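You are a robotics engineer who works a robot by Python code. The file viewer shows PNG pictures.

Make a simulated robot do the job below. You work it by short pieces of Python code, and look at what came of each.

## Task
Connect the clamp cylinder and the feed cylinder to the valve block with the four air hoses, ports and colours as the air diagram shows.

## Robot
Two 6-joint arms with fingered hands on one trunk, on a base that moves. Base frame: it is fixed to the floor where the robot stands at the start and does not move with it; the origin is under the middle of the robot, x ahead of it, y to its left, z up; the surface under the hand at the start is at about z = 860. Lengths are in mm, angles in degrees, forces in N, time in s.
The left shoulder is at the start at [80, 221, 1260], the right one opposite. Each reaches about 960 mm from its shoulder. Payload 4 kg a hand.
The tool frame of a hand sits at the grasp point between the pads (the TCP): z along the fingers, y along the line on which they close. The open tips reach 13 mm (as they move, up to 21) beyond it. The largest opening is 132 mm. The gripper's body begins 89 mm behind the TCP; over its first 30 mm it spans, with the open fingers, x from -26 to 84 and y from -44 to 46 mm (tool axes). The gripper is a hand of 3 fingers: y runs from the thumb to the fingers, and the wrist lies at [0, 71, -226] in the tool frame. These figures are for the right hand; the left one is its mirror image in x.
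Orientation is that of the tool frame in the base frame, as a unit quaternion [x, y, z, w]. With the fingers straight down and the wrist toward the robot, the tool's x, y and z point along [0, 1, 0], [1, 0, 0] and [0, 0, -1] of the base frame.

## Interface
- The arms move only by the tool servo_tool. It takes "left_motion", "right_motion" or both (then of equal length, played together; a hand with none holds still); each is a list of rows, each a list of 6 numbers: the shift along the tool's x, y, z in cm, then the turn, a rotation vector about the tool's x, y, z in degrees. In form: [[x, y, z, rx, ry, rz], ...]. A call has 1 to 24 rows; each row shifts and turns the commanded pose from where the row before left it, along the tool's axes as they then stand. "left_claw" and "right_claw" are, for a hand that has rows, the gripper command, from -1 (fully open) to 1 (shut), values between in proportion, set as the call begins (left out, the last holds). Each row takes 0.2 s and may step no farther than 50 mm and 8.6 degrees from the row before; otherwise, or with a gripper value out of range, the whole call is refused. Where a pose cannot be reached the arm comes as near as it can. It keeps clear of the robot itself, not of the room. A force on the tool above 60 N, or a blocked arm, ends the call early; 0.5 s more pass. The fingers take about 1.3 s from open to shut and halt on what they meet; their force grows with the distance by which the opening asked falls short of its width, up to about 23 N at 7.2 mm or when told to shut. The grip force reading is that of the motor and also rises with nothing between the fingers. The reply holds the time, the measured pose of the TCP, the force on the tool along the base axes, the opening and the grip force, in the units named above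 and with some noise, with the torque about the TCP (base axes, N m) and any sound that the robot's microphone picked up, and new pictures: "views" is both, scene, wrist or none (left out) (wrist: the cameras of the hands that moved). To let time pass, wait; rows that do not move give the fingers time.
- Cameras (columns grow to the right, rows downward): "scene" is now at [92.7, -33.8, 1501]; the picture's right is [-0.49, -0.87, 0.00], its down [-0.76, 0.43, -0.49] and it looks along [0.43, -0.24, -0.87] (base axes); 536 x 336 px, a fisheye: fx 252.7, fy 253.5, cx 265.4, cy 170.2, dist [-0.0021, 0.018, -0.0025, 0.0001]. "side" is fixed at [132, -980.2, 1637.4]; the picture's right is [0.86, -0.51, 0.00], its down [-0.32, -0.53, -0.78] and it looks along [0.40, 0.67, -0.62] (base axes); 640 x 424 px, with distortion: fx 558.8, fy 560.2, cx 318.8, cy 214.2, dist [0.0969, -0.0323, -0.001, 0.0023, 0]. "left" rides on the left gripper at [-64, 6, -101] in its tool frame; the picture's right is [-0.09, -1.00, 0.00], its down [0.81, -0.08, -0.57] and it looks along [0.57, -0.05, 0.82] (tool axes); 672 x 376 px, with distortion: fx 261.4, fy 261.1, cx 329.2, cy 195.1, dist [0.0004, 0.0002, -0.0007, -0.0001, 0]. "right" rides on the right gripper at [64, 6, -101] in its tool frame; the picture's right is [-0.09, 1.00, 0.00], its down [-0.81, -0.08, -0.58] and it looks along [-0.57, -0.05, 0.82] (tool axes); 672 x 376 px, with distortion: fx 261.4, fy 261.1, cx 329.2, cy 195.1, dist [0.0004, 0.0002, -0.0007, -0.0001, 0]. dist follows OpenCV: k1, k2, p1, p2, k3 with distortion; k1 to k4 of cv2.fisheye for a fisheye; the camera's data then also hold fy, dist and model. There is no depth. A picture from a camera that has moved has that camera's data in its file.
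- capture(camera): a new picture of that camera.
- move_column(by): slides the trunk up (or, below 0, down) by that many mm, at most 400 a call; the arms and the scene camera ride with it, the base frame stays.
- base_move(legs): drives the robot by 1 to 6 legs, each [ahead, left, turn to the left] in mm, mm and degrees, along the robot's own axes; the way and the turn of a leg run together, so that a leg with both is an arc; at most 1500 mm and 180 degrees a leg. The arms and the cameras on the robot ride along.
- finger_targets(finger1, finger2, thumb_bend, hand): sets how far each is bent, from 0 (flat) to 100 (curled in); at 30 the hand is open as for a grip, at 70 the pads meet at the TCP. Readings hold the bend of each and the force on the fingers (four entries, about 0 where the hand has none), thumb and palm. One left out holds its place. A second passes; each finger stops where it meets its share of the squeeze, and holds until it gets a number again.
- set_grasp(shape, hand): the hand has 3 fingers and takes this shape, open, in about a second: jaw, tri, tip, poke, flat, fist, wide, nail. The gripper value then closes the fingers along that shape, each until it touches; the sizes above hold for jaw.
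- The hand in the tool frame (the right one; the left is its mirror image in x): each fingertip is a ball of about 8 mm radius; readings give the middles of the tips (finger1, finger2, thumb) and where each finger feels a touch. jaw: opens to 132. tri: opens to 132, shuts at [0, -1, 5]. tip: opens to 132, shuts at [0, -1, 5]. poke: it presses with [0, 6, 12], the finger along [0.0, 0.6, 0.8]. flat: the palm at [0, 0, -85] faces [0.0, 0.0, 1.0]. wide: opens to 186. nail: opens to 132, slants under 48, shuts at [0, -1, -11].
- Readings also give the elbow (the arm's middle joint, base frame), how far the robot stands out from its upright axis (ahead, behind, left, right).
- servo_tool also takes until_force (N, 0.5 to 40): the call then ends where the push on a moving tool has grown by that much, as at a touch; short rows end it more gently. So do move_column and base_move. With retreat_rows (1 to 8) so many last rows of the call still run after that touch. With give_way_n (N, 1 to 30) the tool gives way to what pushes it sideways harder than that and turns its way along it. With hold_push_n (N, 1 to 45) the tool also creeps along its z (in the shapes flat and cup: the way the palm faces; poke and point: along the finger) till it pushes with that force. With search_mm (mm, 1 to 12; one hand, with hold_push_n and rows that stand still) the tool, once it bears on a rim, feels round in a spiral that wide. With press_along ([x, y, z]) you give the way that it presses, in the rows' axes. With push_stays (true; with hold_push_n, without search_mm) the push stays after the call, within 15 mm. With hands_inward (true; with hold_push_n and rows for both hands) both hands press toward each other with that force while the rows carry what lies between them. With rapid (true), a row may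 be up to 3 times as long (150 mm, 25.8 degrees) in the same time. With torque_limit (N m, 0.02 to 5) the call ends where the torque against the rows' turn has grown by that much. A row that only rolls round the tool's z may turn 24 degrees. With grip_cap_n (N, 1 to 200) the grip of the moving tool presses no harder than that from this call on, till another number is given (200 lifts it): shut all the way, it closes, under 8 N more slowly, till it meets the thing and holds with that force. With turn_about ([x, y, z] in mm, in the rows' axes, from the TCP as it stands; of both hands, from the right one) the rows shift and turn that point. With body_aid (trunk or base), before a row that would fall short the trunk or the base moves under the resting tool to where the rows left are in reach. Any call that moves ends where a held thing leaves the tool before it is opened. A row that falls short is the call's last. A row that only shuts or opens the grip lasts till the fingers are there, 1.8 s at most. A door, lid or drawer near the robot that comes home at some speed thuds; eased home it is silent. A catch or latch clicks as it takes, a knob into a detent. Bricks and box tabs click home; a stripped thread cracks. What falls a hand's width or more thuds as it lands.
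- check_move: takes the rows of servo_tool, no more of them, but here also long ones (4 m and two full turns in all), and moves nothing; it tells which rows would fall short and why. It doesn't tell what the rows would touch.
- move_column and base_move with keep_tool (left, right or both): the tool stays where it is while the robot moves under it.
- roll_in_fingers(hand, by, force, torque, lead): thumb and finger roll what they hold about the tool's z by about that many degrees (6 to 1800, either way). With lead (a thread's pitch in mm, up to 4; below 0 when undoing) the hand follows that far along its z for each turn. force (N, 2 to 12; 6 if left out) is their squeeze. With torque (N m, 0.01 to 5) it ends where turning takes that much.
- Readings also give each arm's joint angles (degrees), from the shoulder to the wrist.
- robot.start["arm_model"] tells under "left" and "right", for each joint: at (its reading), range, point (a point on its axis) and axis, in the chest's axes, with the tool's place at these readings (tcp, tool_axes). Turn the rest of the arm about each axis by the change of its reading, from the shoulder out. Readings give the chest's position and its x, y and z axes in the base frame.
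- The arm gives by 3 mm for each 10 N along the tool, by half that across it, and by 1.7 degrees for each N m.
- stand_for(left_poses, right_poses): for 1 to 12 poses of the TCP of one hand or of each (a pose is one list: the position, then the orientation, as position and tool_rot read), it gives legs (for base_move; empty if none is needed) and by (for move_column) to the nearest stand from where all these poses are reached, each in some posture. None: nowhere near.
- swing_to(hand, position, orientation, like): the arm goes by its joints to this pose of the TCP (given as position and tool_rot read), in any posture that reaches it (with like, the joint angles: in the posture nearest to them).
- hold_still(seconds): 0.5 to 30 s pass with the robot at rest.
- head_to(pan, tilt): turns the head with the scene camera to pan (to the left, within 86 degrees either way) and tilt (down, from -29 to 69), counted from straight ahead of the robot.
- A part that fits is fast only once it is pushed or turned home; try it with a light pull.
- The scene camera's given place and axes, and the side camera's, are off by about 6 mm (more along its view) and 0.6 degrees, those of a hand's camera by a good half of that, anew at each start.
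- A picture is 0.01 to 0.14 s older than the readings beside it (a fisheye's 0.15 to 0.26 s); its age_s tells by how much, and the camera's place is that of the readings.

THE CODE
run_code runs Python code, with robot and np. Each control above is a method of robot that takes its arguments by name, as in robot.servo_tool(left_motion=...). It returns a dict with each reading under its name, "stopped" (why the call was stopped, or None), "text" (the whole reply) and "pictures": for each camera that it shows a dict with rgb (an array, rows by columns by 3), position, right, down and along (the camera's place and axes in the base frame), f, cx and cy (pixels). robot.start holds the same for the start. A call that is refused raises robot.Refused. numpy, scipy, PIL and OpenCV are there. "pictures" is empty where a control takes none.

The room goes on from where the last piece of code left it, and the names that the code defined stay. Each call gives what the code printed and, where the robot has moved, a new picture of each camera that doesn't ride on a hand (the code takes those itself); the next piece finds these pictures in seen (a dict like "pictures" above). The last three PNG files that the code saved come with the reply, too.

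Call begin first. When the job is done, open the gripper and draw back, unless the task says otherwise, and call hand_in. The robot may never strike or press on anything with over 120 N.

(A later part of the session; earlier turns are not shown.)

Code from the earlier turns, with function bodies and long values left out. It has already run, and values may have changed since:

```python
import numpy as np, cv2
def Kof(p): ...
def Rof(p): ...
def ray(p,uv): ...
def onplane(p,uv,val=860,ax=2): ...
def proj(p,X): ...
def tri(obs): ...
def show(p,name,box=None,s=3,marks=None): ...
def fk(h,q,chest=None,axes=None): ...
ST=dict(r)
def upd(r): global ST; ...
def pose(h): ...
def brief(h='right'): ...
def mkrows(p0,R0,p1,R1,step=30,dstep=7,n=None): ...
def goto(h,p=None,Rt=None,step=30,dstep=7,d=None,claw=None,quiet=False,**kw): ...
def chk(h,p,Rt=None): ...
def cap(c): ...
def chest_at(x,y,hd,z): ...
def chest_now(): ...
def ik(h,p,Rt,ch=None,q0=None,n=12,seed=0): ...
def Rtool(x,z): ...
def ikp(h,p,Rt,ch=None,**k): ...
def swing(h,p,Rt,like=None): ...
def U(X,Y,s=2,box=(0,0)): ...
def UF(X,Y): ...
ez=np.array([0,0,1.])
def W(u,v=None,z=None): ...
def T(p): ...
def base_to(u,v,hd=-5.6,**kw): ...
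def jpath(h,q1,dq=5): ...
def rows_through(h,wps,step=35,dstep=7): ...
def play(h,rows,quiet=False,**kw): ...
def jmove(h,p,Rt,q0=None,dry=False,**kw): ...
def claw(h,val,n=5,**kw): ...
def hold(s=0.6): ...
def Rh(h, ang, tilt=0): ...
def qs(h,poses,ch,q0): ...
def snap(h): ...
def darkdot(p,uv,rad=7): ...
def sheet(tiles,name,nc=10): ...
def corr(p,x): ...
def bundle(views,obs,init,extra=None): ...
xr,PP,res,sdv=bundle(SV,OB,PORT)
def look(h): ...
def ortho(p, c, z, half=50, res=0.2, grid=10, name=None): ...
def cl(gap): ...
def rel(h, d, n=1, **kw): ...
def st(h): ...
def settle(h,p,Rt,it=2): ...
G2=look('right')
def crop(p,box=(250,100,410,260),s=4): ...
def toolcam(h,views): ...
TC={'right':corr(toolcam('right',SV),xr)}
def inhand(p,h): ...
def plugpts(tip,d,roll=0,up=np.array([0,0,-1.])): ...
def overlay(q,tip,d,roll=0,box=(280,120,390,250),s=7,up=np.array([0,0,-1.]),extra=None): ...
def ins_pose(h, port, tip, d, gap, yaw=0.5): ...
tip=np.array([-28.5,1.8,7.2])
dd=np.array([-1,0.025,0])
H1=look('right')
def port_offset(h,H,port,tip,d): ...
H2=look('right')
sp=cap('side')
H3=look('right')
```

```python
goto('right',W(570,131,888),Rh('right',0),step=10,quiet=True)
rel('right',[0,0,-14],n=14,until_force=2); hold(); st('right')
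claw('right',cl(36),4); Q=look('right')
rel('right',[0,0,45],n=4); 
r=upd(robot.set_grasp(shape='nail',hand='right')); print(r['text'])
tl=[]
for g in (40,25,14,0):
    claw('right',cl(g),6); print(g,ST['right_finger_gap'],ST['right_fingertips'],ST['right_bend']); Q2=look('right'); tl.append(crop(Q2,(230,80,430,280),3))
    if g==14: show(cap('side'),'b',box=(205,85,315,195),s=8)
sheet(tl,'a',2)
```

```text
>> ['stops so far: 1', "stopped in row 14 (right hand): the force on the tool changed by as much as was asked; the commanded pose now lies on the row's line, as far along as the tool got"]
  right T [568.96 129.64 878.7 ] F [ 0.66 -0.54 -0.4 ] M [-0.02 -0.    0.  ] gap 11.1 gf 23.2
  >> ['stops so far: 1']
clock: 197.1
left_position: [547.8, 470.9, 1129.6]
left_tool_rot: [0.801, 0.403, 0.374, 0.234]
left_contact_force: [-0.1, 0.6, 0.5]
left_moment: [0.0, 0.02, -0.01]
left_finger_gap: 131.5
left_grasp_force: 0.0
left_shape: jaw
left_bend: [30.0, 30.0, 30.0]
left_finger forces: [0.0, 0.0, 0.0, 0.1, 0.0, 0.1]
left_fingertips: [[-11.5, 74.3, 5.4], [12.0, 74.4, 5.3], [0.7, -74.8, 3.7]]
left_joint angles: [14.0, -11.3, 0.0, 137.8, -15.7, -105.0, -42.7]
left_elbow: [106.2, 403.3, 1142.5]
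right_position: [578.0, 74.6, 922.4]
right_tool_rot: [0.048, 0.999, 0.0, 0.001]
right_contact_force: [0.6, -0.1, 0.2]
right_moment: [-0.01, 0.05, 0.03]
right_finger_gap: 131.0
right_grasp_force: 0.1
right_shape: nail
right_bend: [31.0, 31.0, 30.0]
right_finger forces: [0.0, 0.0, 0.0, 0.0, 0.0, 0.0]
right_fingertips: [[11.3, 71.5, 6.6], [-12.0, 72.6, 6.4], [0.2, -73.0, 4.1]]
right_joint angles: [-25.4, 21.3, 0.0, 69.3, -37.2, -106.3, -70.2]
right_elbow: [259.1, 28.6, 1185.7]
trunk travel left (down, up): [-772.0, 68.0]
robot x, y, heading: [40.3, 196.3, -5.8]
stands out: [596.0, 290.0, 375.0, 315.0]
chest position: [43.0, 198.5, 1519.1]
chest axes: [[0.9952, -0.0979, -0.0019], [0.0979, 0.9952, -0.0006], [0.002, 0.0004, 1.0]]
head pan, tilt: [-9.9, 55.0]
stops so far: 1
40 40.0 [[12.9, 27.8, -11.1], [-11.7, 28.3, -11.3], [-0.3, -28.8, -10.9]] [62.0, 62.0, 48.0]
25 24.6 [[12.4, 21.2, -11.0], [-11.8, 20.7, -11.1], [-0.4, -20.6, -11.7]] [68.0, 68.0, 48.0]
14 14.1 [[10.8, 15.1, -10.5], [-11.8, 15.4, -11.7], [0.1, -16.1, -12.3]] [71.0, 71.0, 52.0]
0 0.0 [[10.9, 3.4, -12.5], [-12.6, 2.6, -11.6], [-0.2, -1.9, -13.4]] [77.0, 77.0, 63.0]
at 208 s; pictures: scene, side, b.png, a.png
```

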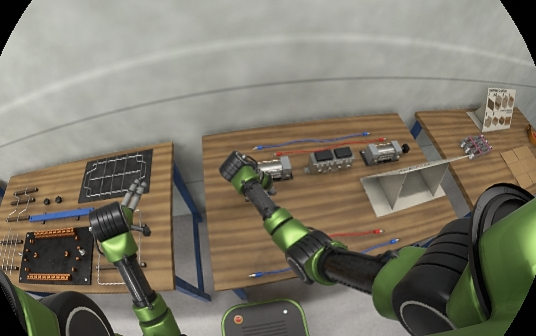

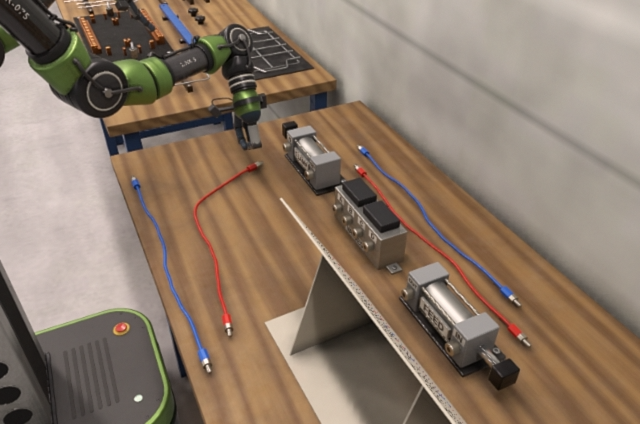

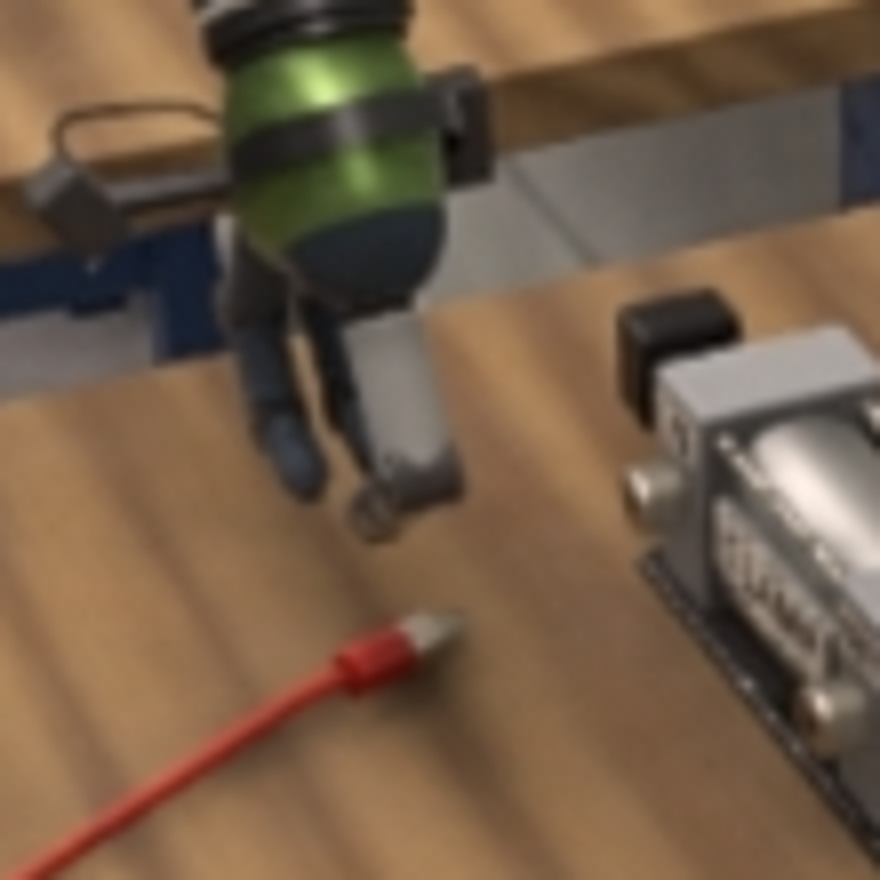

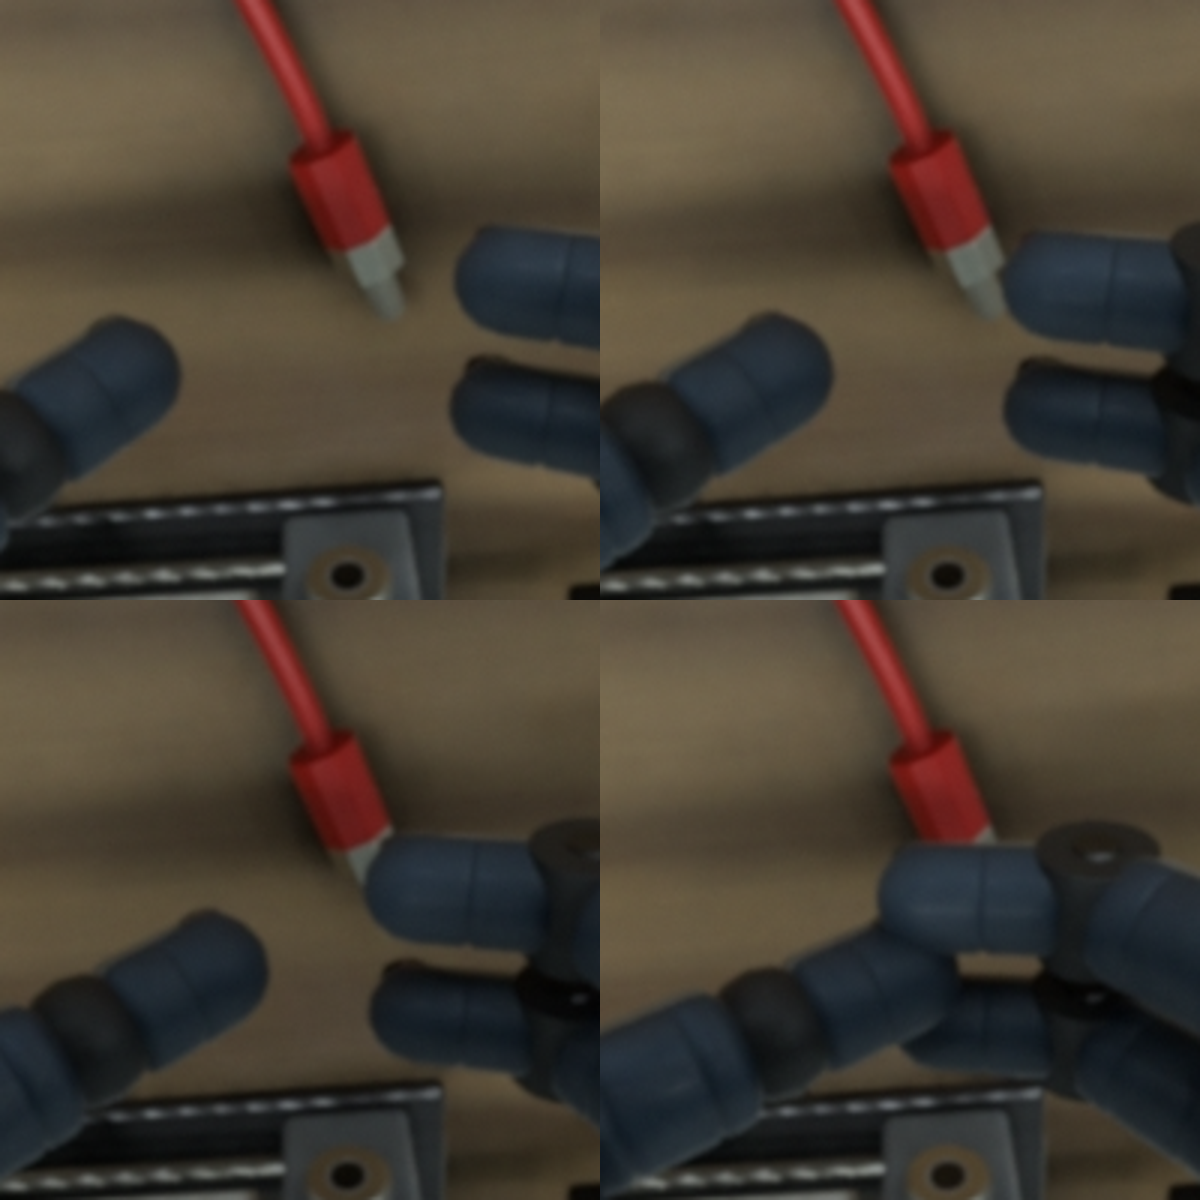

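```python
def meanpos(h,n=4):
    ps=[];fs=[];ft=[]
    for _ in range(n):
        hold(0.5); ps.append(pose(h)[0]); fs.append(ST[h+'_contact_force']); ft.append(ST[h+'_fingertips'])
    return np.mean(ps,0),np.mean(fs,0),np.mean(ft,0)
_play=play
def play(h,rows,quiet=False,**kw):
    for i in range(0,len(rows),24):
        r=upd(robot.servo_tool(**{h+'_motion':rows[i:i+24]},**kw))
        ex=[l[:200] for l in r['text'].split('\n') if not l.startswith(('left_','right_','clock','trunk travel','robot x','stands out','chest ','head pan','stops so far')) and 'joints allow' not in l]
        if ex: print('  >>',ex)
        if r['stopped']: break
    if not quiet: brief(h)
    return r
def goto(h,p=None,Rt=None,step=30,dstep=7,d=None,claw=None,quiet=True,**kw):
    p0,R0=pose(h)
    if d is not None: p=p0+np.array(d,float)
    p=p0 if p is None else np.array(p,float); Rt=R0 if Rt is None else Rt
    if claw is not None: kw[h+'_claw']=claw
    return play(h,mkrows(p0,R0,p,Rt,step,dstep),quiet=quiet,**kw)
goto('right',W(540,0,920),Rh('right',0))
for shp,z0 in (('nail',870),('jaw',885),('tip',885)):
    upd(robot.set_grasp(shape=shp,hand='right')); claw('right',cl(20),6)
    goto('right',W(540,0,z0),Rh('right',0),step=12)
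    r=upd(robot.servo_tool(right_motion=[[0]*6]*10,hold_push_n=4))
    p_,f_,ft=np.array(ST['right_position']),ST['right_contact_force'],np.array(ST['right_fingertips'])
    print(shp,p_[2],f_,'tip centres z',p_[2]-ft[:,2],ST['right_finger forces'],ST['right_bend'])
    p_,f_,ft=meanpos('right'); print('    ',p_[2],f_,'tip centres z',p_[2]-ft[:,2],ST['right_finger forces'])
    goto('right',W(540,0,900),Rh('right',0),step=12)
```

```text
nail 857.2 [-0.6, -1.4, 4.3] tip centres z [867.5 868.6 870. ] [0.0, 0.1, 0.0, 0.0, 4.1, 0.1] [70.0, 70.0, 48.0]
     858.2750000000001 [-0.8  -0.38  5.82] tip centres z [868.58 869.68 869.98] [0.0, 0.0, 0.1, 0.0, 5.6, 0.1]
jaw 874.5 [-1.3, 0.5, 4.8] tip centres z [869.7 868.9 871.1] [0.6, 0.5, 0.1, 0.0, 3.7, 0.0] [64.0, 64.0, 64.0]
     874.675 [-0.53  0.53  4.42] tip centres z [869.88 869.07 871.27] [0.2, 0.0, 0.0, 0.0, 4.0, 0.0]
tip 873.0 [-0.4, -0.2, 5.2] tip centres z [868.4 868.4 868.9] [0.3, 0.0, 0.1, 0.0, 4.6, 0.0] [64.0, 64.0, 63.0]
     873.35 [-0.48  0.6   4.77] tip centres z [868.75 868.75 869.25] [0.0, 0.0, 0.0, 0.1, 5.0, 0.0]
at 243 s; pictures: scene, side
```

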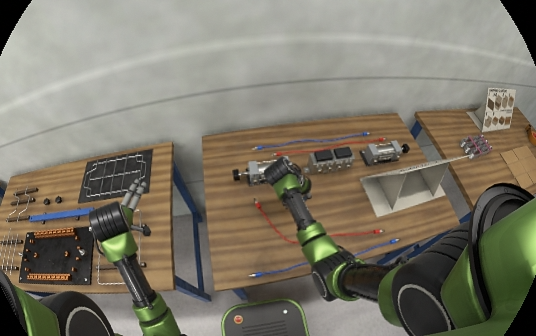

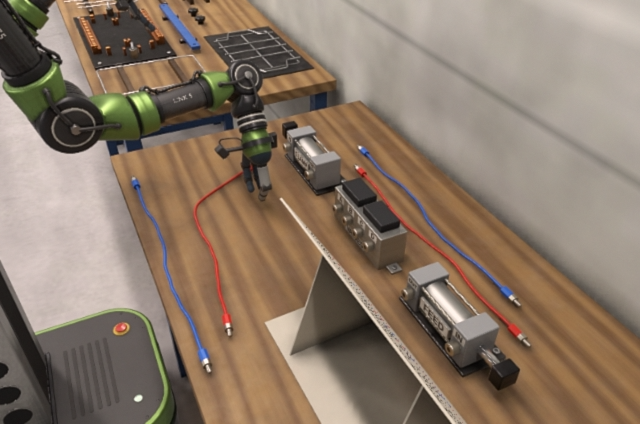

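```python
claw('right',cl(36),4)
goto('right',W(540,60,915),Rh('right',0)); goto('right',W(570,138,900),Rh('right',12))
Q=look('right'); sheet([ortho(Q,(575,135),867.2,half=45)],'a',1)
```

```text
at 248 s; pictures: scene, side, a.png
```

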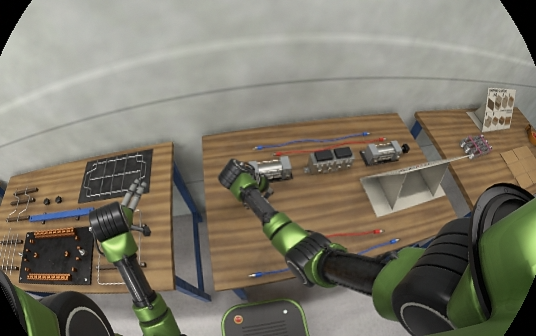

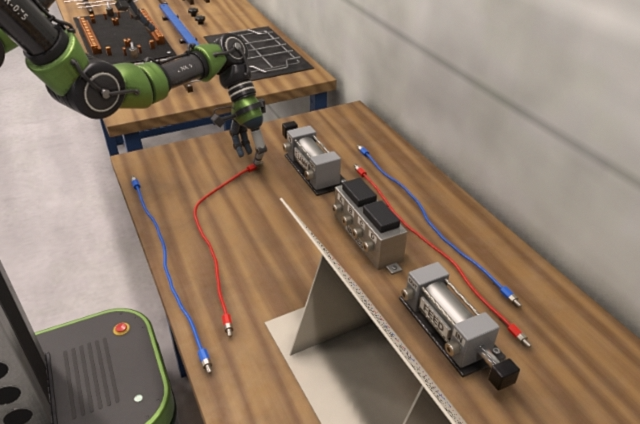

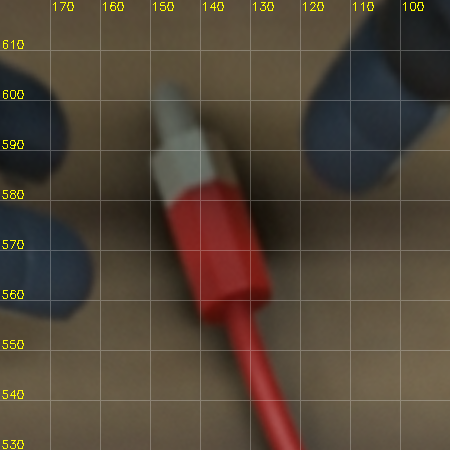

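```python
from scipy.optimize import minimize
def cmask(rgb,col):
    a=rgb.astype(np.float32)+4
    if col=='red': m=(a[...,0]-np.maximum(a[...,1],a[...,2]))/a[...,0]; return np.clip((m-0.28)/0.3,0,1)
    m=(a[...,2]-a[...,0])/a[...,2]*np.clip((a[...,2]-a[...,1])/a[...,2]/0.4,0,1); return np.clip((m-0.35)/0.3,0,1)
def sil(q,tip,d,roll,up,x0,y0,w,h_,ss=4):
    rg=plugpts(tip,d,roll,up); f=lambda X:(proj(q,X)-[x0,y0]+.5)*ss-.5
    im=np.zeros((h_*ss,w*ss),np.uint8)
    hull=cv2.convexHull(np.round(f(np.vstack([rg[3],rg[4]]))*16).astype(np.int32)); cv2.fillConvexPoly(im,hull,255,cv2.LINE_AA,4)
    return cv2.GaussianBlur(cv2.resize(im.astype(np.float32)/255,(w,h_),interpolation=cv2.INTER_AREA),(0,0),0.8)
def dirv(a): return W(np.cos(np.radians(a)),np.sin(np.radians(a)),0)
def fitplug(q,col,u,v,ang,z=867.2,name='a'):
    # (u,v): grip point, 31 mm behind the tip
    c=proj(q,W(u,v,z)); x0,y0=int(c[0])-55,int(c[1])-55; w=110
    M=cv2.copyMakeBorder(cmask(q['rgb'],col),100,100,100,100,0)[y0+100:y0+100+w,x0+100:x0+100+w]
    def cost(x):
        g=W(x[0],x[1],z); d=dirv(x[2]); S_=sil(q,g+31*d,d,0,ez,x0,y0,w,w)
        return float((S_*(1-2*M)).sum())
    best=None
    for da in (-12,0,12):
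        x=np.array([u,v,ang+da]); s=minimize(cost,x,method='Nelder-Mead',options=dict(initial_simplex=np.vstack([x,x+np.diag([3,3,6])]),xatol=0.05,fatol=0.05))
        if best is None or s.fun<best.fun: best=s
    x=best.x; g=W(x[0],x[1],z); d=dirv(x[2]); print('plug grip point',x,'cost',round(best.fun))
    c=proj(q,g+5*d).astype(int)
    if name: sheet([overlay(q,g+31*d,d,0,box=(c[0]-60,c[1]-60,c[0]+60,c[1]+60),s=6,up=ez)],name,1)
    return x
x=fitplug(Q,'red',572,137,19)
```

```text
plug grip point [571.85 137.08  18.77] cost -1052
at 248 s; pictures: a.png
```

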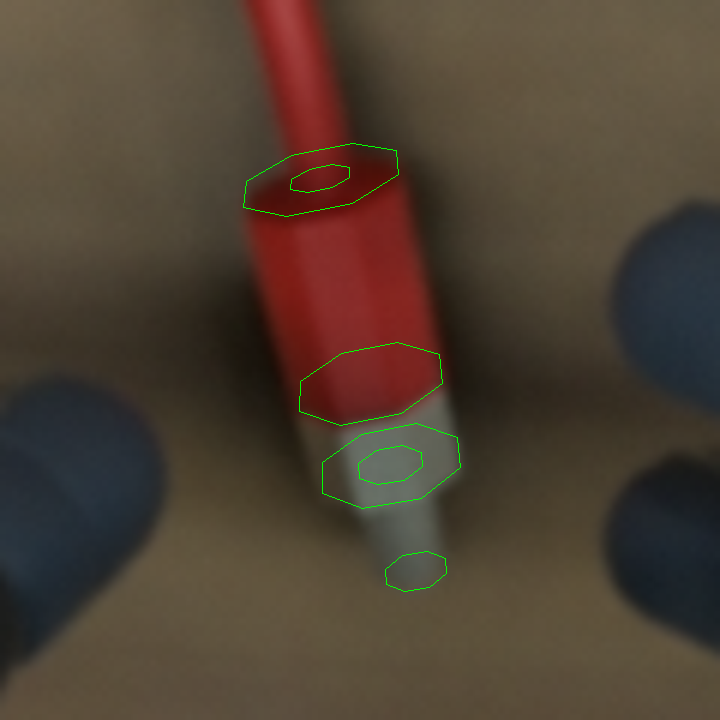

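```python
def grasp(h,x,gap=30,push=4,back=0.0):
    g=W(x[0],x[1],0)-back*dirv(x[2]); Rt=Rh(h,x[2])
    goto(h,g+[0,0,890],Rt,claw=cl(gap),step=15); hold(0.5)
    goto(h,g+[0,0,878],Rt,step=6)
    upd(robot.servo_tool(**{h+'_motion':[[0]*6]*9},hold_push_n=push)); st(h)
    upd(robot.servo_tool(**{h+'_motion':[[0]*6]*5,h+'_claw':cl(17)},hold_push_n=push)); st(h)
    upd(robot.servo_tool(**{h+'_motion':[[0]*6]*6,h+'_claw':1},hold_push_n=push)); st(h)
    print(ST[h+'_fingertips'],ST[h+'_finger forces'])
    g1=look(h); rel(h,[0,0,30],n=5); g2=look(h); st(h); print(ST[h+'_fingertips'],ST[h+'_finger forces'])
    return g1,g2
G1,G2=grasp('right',x)
sheet([overlay(inhand(g,'right'),np.array([-31,0,6.]),np.array([-1,0,0.]),0) for g in (G1,G2)],'a',2)
```

```text
right T [572.03 137.28 874.  ] F [-0.38  0.77  3.9 ] M [-0.04  0.05 -0.02] gap 30.2 gf 0.1
  right T [573.01 136.57 873.4 ] F [-1.4  -0.04  5.  ] M [ 0.03  0.02 -0.01] gap 18.6 gf 2.5
  right T [572.86 137.06 873.1 ] F [-1.27  0.68  3.2 ] M [ 0.09  0.05 -0.02] gap 16.2 gf 23.1
[[12.2, 13.6, 3.6], [-11.9, 13.3, 3.7], [-0.1, -12.2, 1.6]] [11.5, 11.2, 0.0, 0.0, 18.7, 0.0]
  right T [573.1  136.68 900.8 ] F [ 0.76 -0.63 -0.3 ] M [ 0.   -0.01  0.03] gap 16.2 gf 22.5
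[[12.2, 13.6, 3.6], [-11.9, 13.3, 3.7], [-0.1, -12.2, 1.6]] [9.6, 9.6, 0.0, 0.0, 19.2, 0.1]
at 258 s; pictures: scene, side, a.png
```

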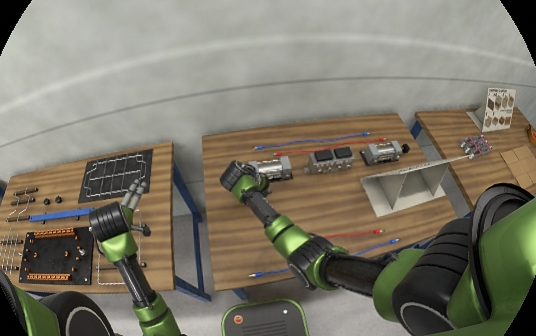

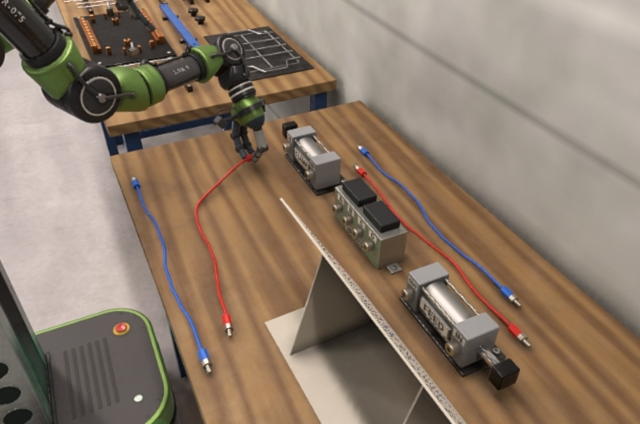

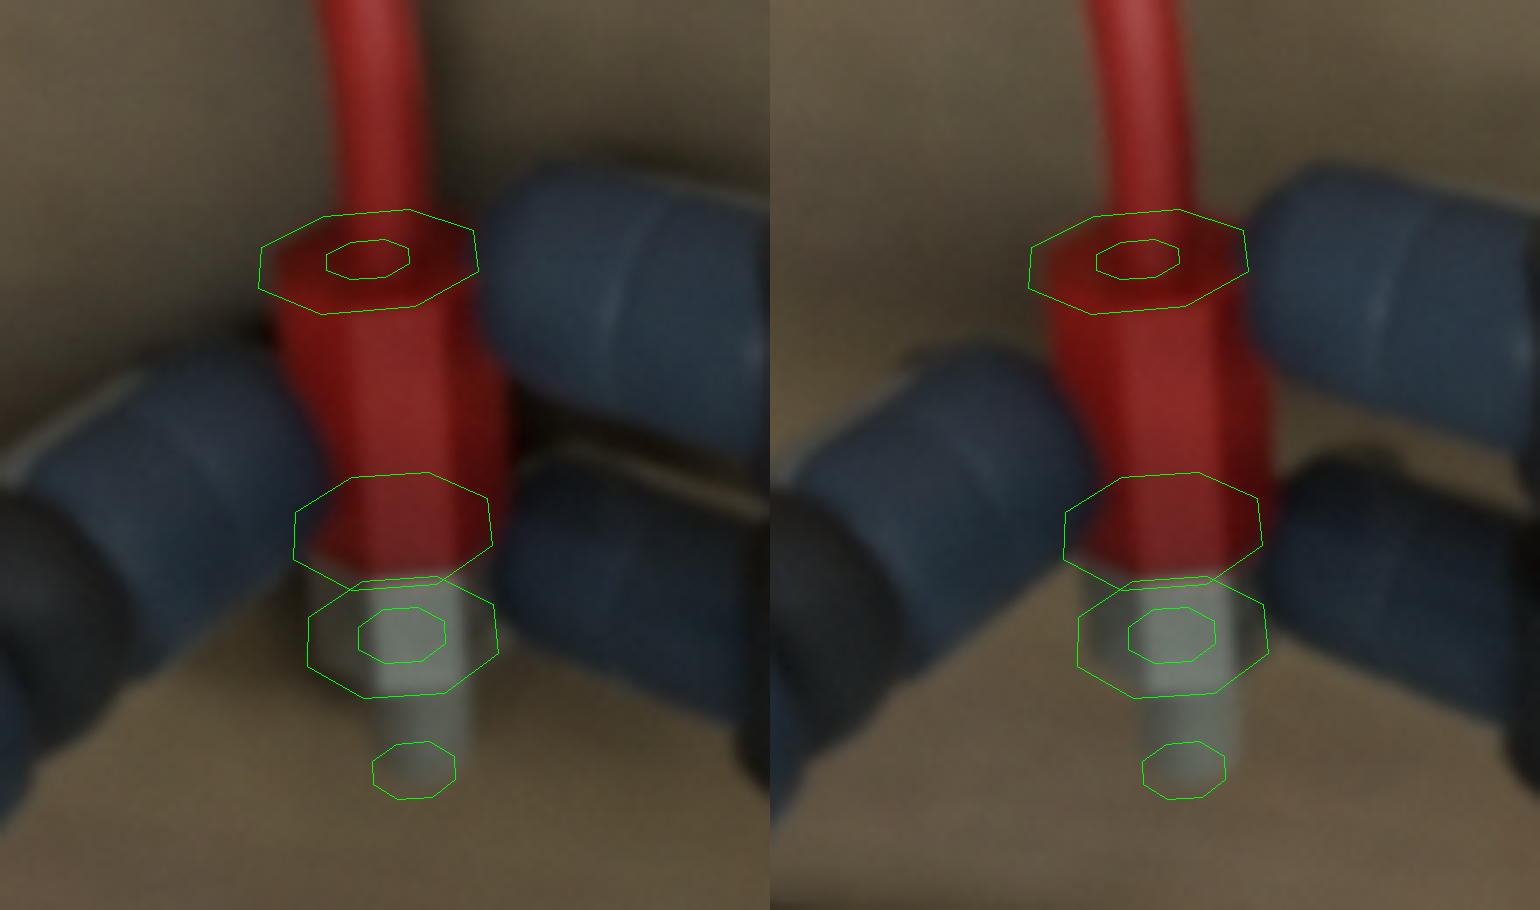

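```python
def port_offset(h,H,port,tip):
    dot=darkdot(H,proj(H,port),rad=5)
    p0,R0=H['tp'],H['tR']; pt=R0.inv().apply(port-p0)
    if dot is None: print('no dot'); pv=pt
    else: pv=onplane(TC[h],dot,pt[0],0)
    off=T(R0.apply(pv-tip)); print('port in tool: readings',pt,'picture',pv,' tip->port (u,v,z)',off); return off
def approach(h,port,tip,dd,gap=9):
    pi,Ri=ins_pose(h,port,tip,dd,30); goto(h,pi,Ri,step=12); hold(0.5)
    pi,Ri=ins_pose(h,port,tip,dd,gap); goto(h,pi,Ri,step=8)
    offs=[]
    for _ in range(3): H=look(h); offs.append(port_offset(h,H,port,tip))
    st(h); return H,np.mean(offs,0)
tip=np.array([-30.2,1,6.2]); dd=np.array([-1,0.0,0])
H1,off=approach('right',PP['cIN'],tip,dd); print(off)
rel('right',[0,off[1],off[2]]); 
rel('right',[off[0]-2,0,0],n=4); H2=look('right'); st('right')
BOX=(280,120,400,280)
sheet([overlay(inhand(g,'right'),tip,dd,0,box=BOX,s=6) for g in (H1,H2)],'a',2)
```

```text
port in tool: readings [-38.33   0.93   8.23] picture [-38.33   1.87   8.05]  tip->port (u,v,z) [ 8.13  0.9  -1.85]
port in tool: readings [-38.53   0.96   8.24] picture [-38.53   1.9    8.12]  tip->port (u,v,z) [ 8.33  0.93 -1.92]
port in tool: readings [-38.53   0.96   8.24] picture [-38.53   1.89   8.11]  tip->port (u,v,z) [ 8.33  0.92 -1.91]
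  right T [615.13 130.25 912.  ] F [-0.87  0.72 -0.1 ] M [ 0.01 -0.01  0.  ] gap 16.1 gf 23.2
[ 8.26  0.92 -1.89]
  right T [621.43 131.57 908.2 ] F [ 0.22 -0.18  0.1 ] M [-0.01 -0.    0.  ] gap 16.1 gf 22.9
at 264 s; pictures: scene, side, a.png
```

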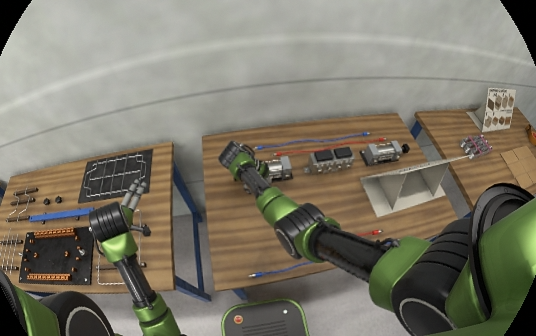

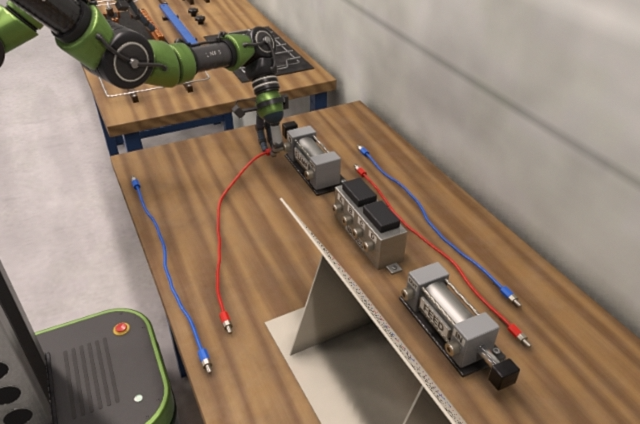

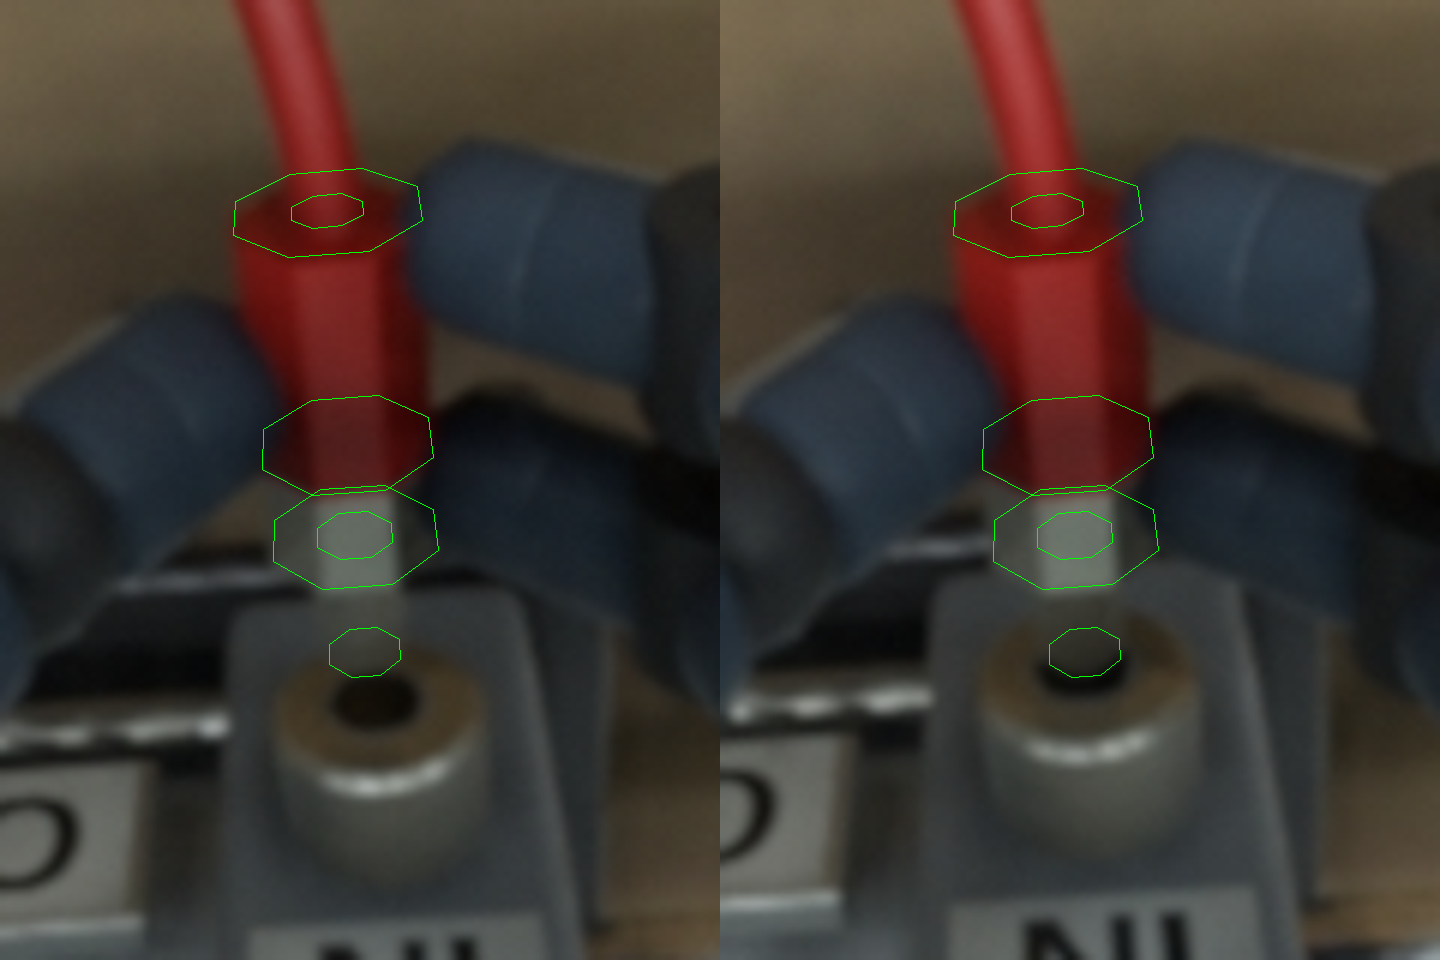

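```python
rel('right',[16,0.15,0],n=16,until_force=4); H2=look('right'); st('right')
sheet([overlay(inhand(g,'right'),tip,dd,0,box=BOX,s=6) for g in (H2,)],'a',1)
```

```text
>> ["stopped in row 9 (right hand): the force on the tool changed by as much as was asked; the commanded pose now lies on the row's line, as far along as the tool got"]
  right T [628.29 132.24 908.8 ] F [-0.5  -0.05  0.7 ] M [ 0.   -0.02  0.04] gap 15.9 gf 23.2
at 267 s; pictures: scene, side, a.png
```

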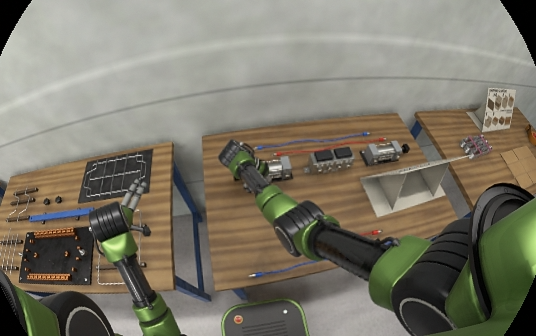

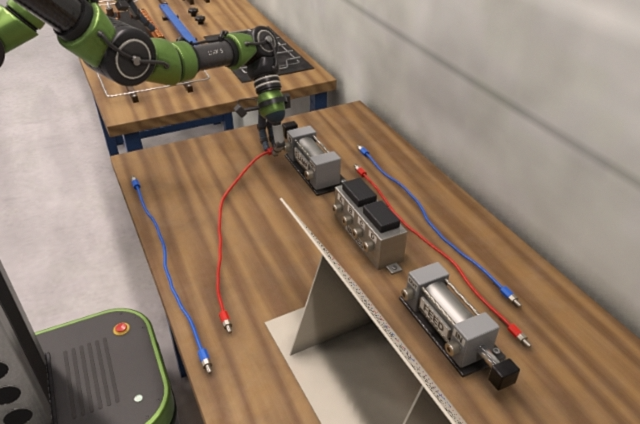

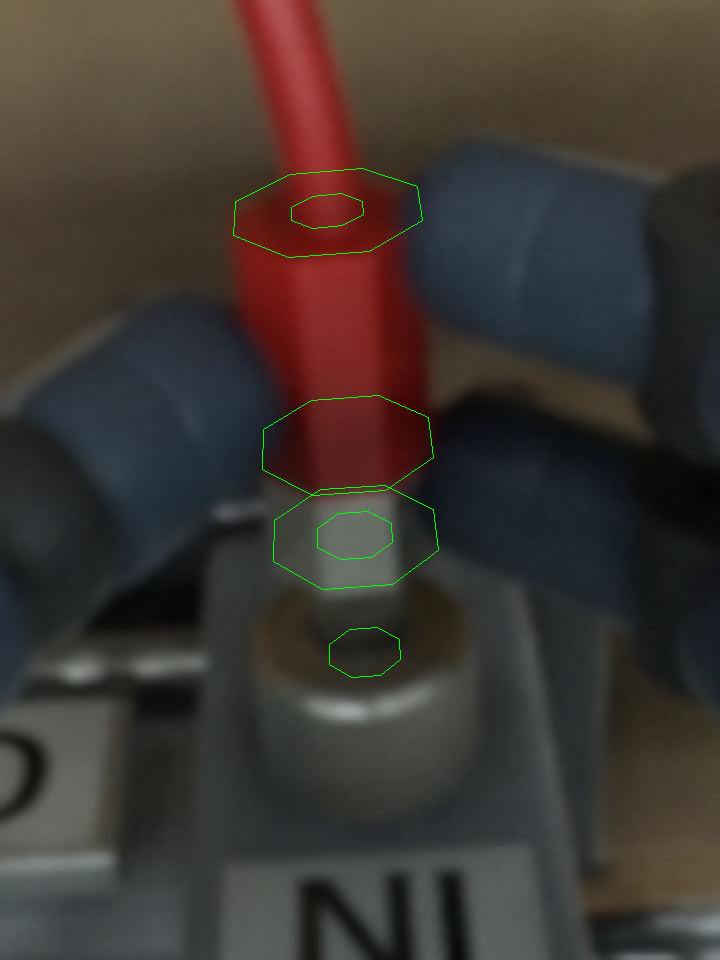

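```python
def push_in(h,n=14,fmax=22,stepmm=1.0):
    for i in range(n):
        dd_=pose(h)[1].inv().apply(W(stepmm,0.01*stepmm,0))/10
        r=play(h,[[float(x) for x in dd_]+[0,0,0],[0]*6,[0]*6],quiet=True)
        f=T(ST[h+'_contact_force']); print(i,T(ST[h+'_position']),f,ST[h+'_finger_gap'])
        if -f[0]>fmax or np.abs(f[1:]).max()>10: break
push_in('right',12,18)
H2=look('right'); st('right')
sheet([overlay(inhand(g,'right'),tip,dd,0,box=BOX,s=6) for g in (H2,)],'a',1)
```

```text
0 [628.3  132.14 908.5 ] [-2.71  1.04  1.2 ] 15.9
1 [628.51 132.06 908.8 ] [-5.08  0.61  0.7 ] 15.9
2 [628.34 130.74 908.1 ] [-5.99  1.62  0.6 ] 15.9
3 [628.38 129.34 909.9 ] [-3.88  0.62  0.9 ] 15.9
4 [628.57 129.46 910.1 ] [-3.97  0.52  1.7 ] 15.8
5 [629.7  131.27 910.  ] [-6.02  0.92  0.3 ] 14.9
6 [630.06 131.61 909.5 ] [-7.9  -0.37  3.5 ] 14.9
7 [631.91 131.19 909.8 ] [-10.33   0.8    1.7 ] 14.9
8 [632.1  131.31 909.8 ] [-10.49   1.38   3.6 ] 14.9
9 [632.41 132.24 909.4 ] [-12.     0.43   2.7 ] 14.9
10 [632.02 131.1  909.6 ] [-13.64   0.77   3.8 ] 15.0
11 [632.24 130.92 909.5 ] [-15.63   0.58   3.6 ] 15.1
  right T [632.24 130.92 909.5 ] F [-14.88   0.05   3.2 ] M [-0.    0.02  0.05] gap 15.1 gf 23.1
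at 276 s; pictures: scene, side, a.png
```

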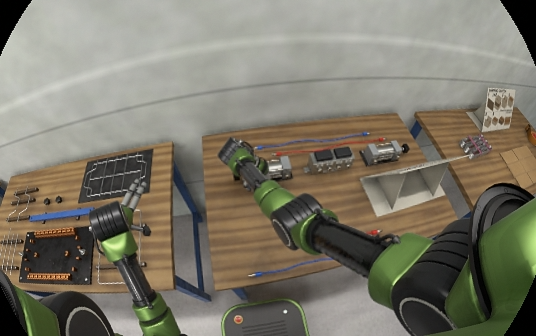

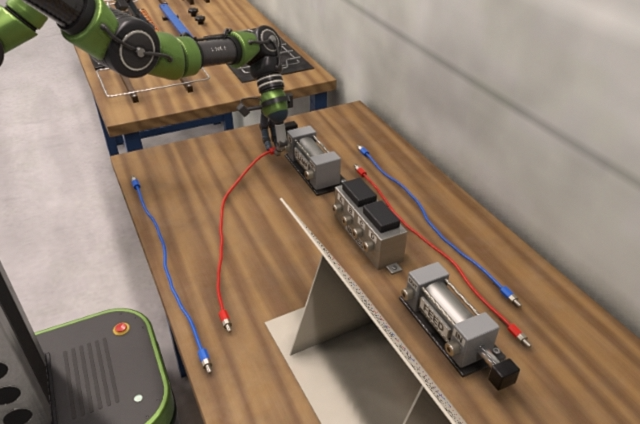

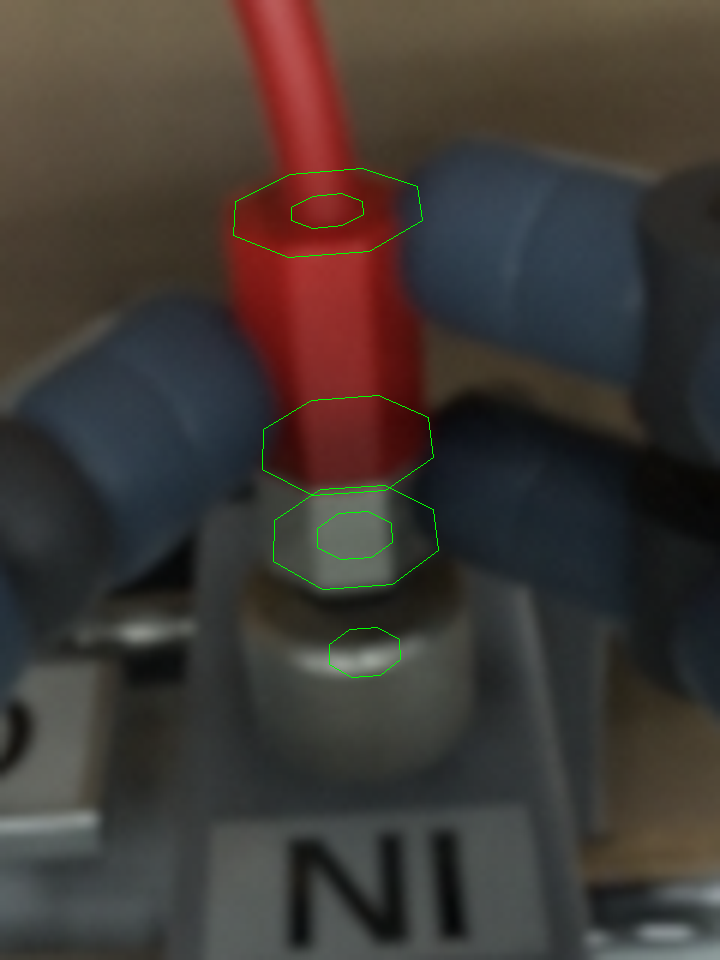

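```python
print(np.degrees(T((pose('right')[1]*Rh('right',0.5).inv()).as_rotvec())),ST['right_fingertips'],ST['right_finger forces'])
rel('right',[0,0,1]); hold(); st('right')
push_in('right',7,25)
H2=look('right'); st('right'); print(np.degrees(T((pose('right')[1]*Rh('right',0.5).inv()).as_rotvec())))
sheet([overlay(inhand(g,'right'),tip,dd,0,box=BOX,s=6) for g in (H2,)],'a',1)
```

```text
[-0.13  0.34 -0.17] [[11.5, 12.2, 4.5], [-11.6, 13.5, 4.2], [0.2, -12.8, 1.8]] [9.9, 11.6, 0.0, 0.0, 20.7, 0.0]
  right T [632.34 130.93 909.5 ] F [-14.63   0.58   3.3 ] M [0.03 0.04 0.04] gap 15.1 gf 22.3
0 [633.17 131.72 908.5 ] [-15.06   0.93   3.  ] 15.1
1 [633.56 131.85 908.8 ] [-16.47  -0.11   2.7 ] 15.1
  >> ['heard: snap']
2 [637.04 131.19 909.7 ] [-12.11   0.52   2.6 ] 15.5
3 [637.04 131.19 909.8 ] [-12.46  -0.02   3.4 ] 15.5
4 [637.15 131.1  909.7 ] [-14.77  -0.04   4.7 ] 15.5
5 [637.24 131.21 909.6 ] [-16.74  -0.44   4.7 ] 15.5
6 [637.44 131.23 909.8 ] [-18.96  -1.36   2.5 ] 15.6
  right T [637.45 131.13 909.8 ] F [-19.23  -0.68   3.4 ] M [0.01 0.08 0.05] gap 16.0 gf 22.8
[ 0.08  0.58 -0.06]
at 283 s; pictures: scene, side, a.png
```

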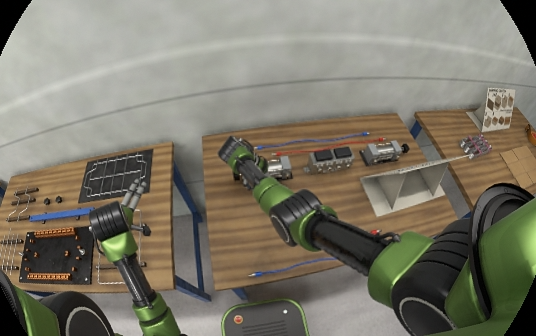

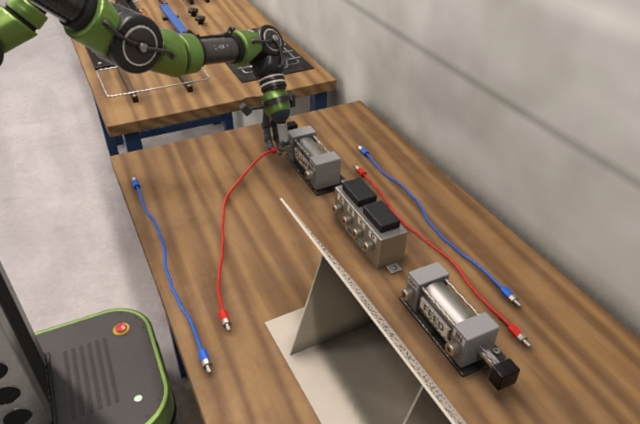

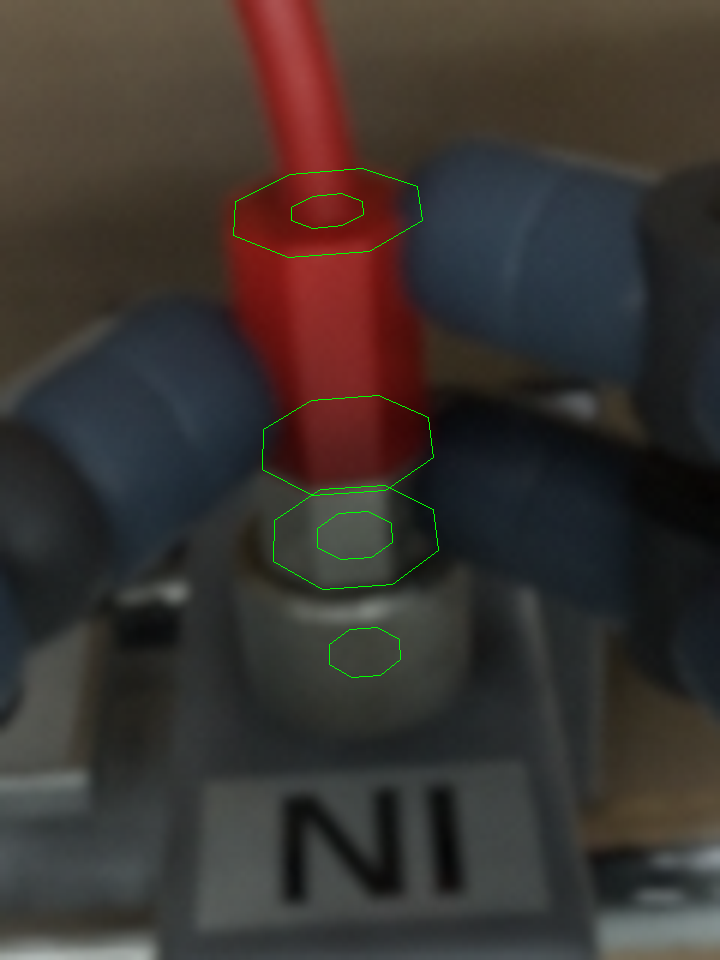

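```python
def pull_test(h,fpull=4,n=20):
    for i in range(n):
        f=T(ST[h+'_contact_force']); s=2.0 if f[0]<-5 else 1.0
        dd_=pose(h)[1].inv().apply(W(-s,0,0))/10
        play(h,[[float(x) for x in dd_]+[0,0,0],[0]*6,[0]*6],quiet=True)
        f=T(ST[h+'_contact_force']); print(i,T(ST[h+'_position']),f)
        if f[0]>fpull: break
    H=look(h); rel(h,[2,0,0]); hold(); st(h); return H
H3=pull_test('right')
sheet([overlay(inhand(g,'right'),tip,dd,0,box=BOX,s=6) for g in (H3,)],'a',1)
```

```text
0 [637.36 131.02 909.7 ] [-15.38   0.1    4.  ]
1 [637.16 131.   909.8 ] [-12.17   0.11   2.  ]
2 [636.86 130.97 909.9 ] [-5.43  1.08  0.2 ]
3 [636.67 130.85 910.  ] [-3.32  1.08  0.4 ]
4 [635.79 131.67 909.7 ] [-0.45  0.46  0.1 ]
5 [635.69 131.66 909.8 ] [ 1.57  0.36 -0.3 ]
6 [635.59 131.65 909.8 ] [ 4.5   0.24 -1.3 ]
  right T [635.69 131.66 909.8 ] F [ 2.62 -0.04  0.2 ] M [-0.03  0.01  0.04] gap 16.1 gf 22.9
at 289 s; pictures: scene, side, a.png
```

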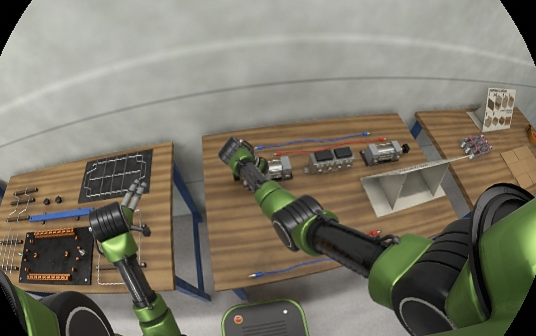

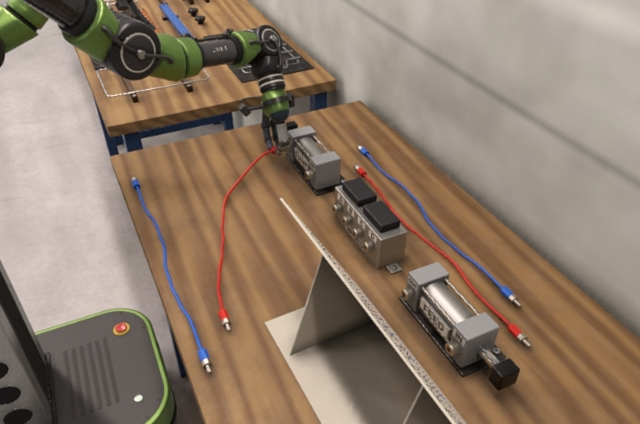

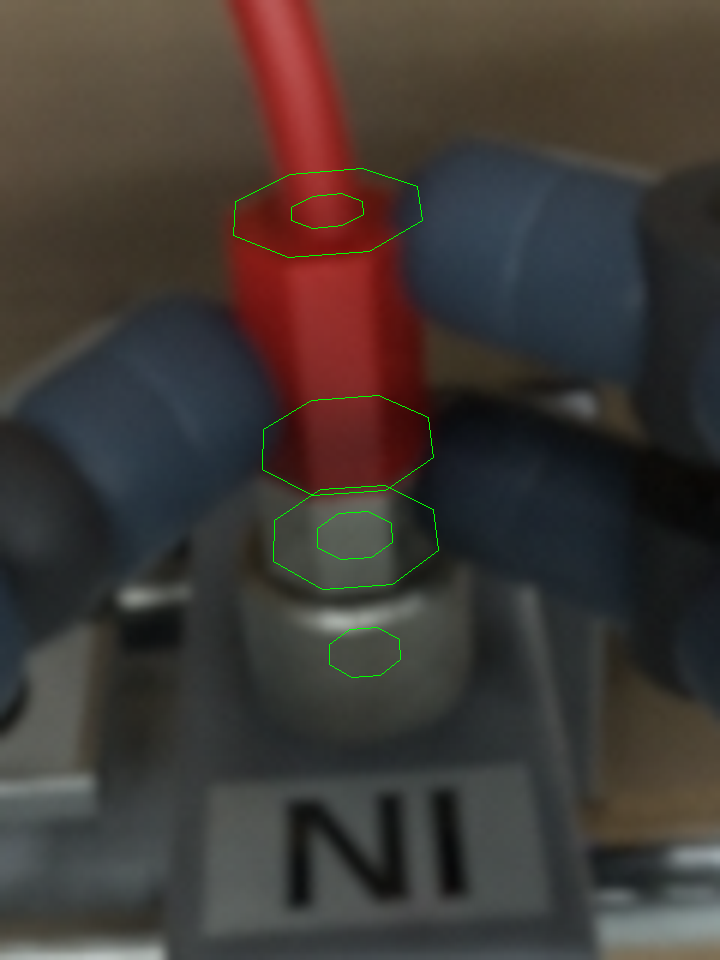

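```python
def release(h,gap=28,up=45):
    claw(h,cl(gap),5); rel(h,[-3,0,up],n=6); st(h); return look(h)
H4=release('right'); show(H4,'a',s=2)
sp=cap('side'); print(T(onplane(sp,(226.5,321),867)),T(onplane(sp,(228,332),867)))
c,ax=chest_now()
for bu,bv,z in [(21,199,1520),(21,199,1580),(21,100,1580),(100,-20,1580),(100,-20,1540)]:
    x_,y_,_=W(bu,bv,0); ch=chest_at(x_,y_,-5.6,z)
    print(bu,bv,z,qs('right',[(W(350,-250,873),Rh('right',-100)),(W(350,-250,920),Rh('right',-100)),(W(480,-200,920),Rh('right',-50)),(W(590,-181,910),Rh('right',0)),(W(645,-181,910),Rh('right',0))],ch,[22,12,0,77,-37,-103,-71]))
```

```text
right T [632.4  131.34 955.9 ] F [-0.24 -0.63  0.4 ] M [-0.02 -0.    0.03] gap 27.5 gf 0.1
[ 360.94 -291.95  867.  ] [ 355.75 -316.78  867.  ]
21 199 1520 ['none', 'none', '82/-113/-66', '70/-82/-97', '54/-79/-92']
21 199 1580 ['71/-112/-28', 'none', '70/-105/-59', '56/-74/-89', '33/-67/-82']
21 100 1580 ['none', 'none', '75/-112/-48', '59/-82/-81', '37/-75/-76']
100 -20 1580 ['none', 'none', 'none', '73/-95/-71', '60/-91/-71']
100 -20 1540 ['none', 'none', 'none', '82/-101/-76', '70/-97/-75']
at 293 s; pictures: scene, side, a.png
```

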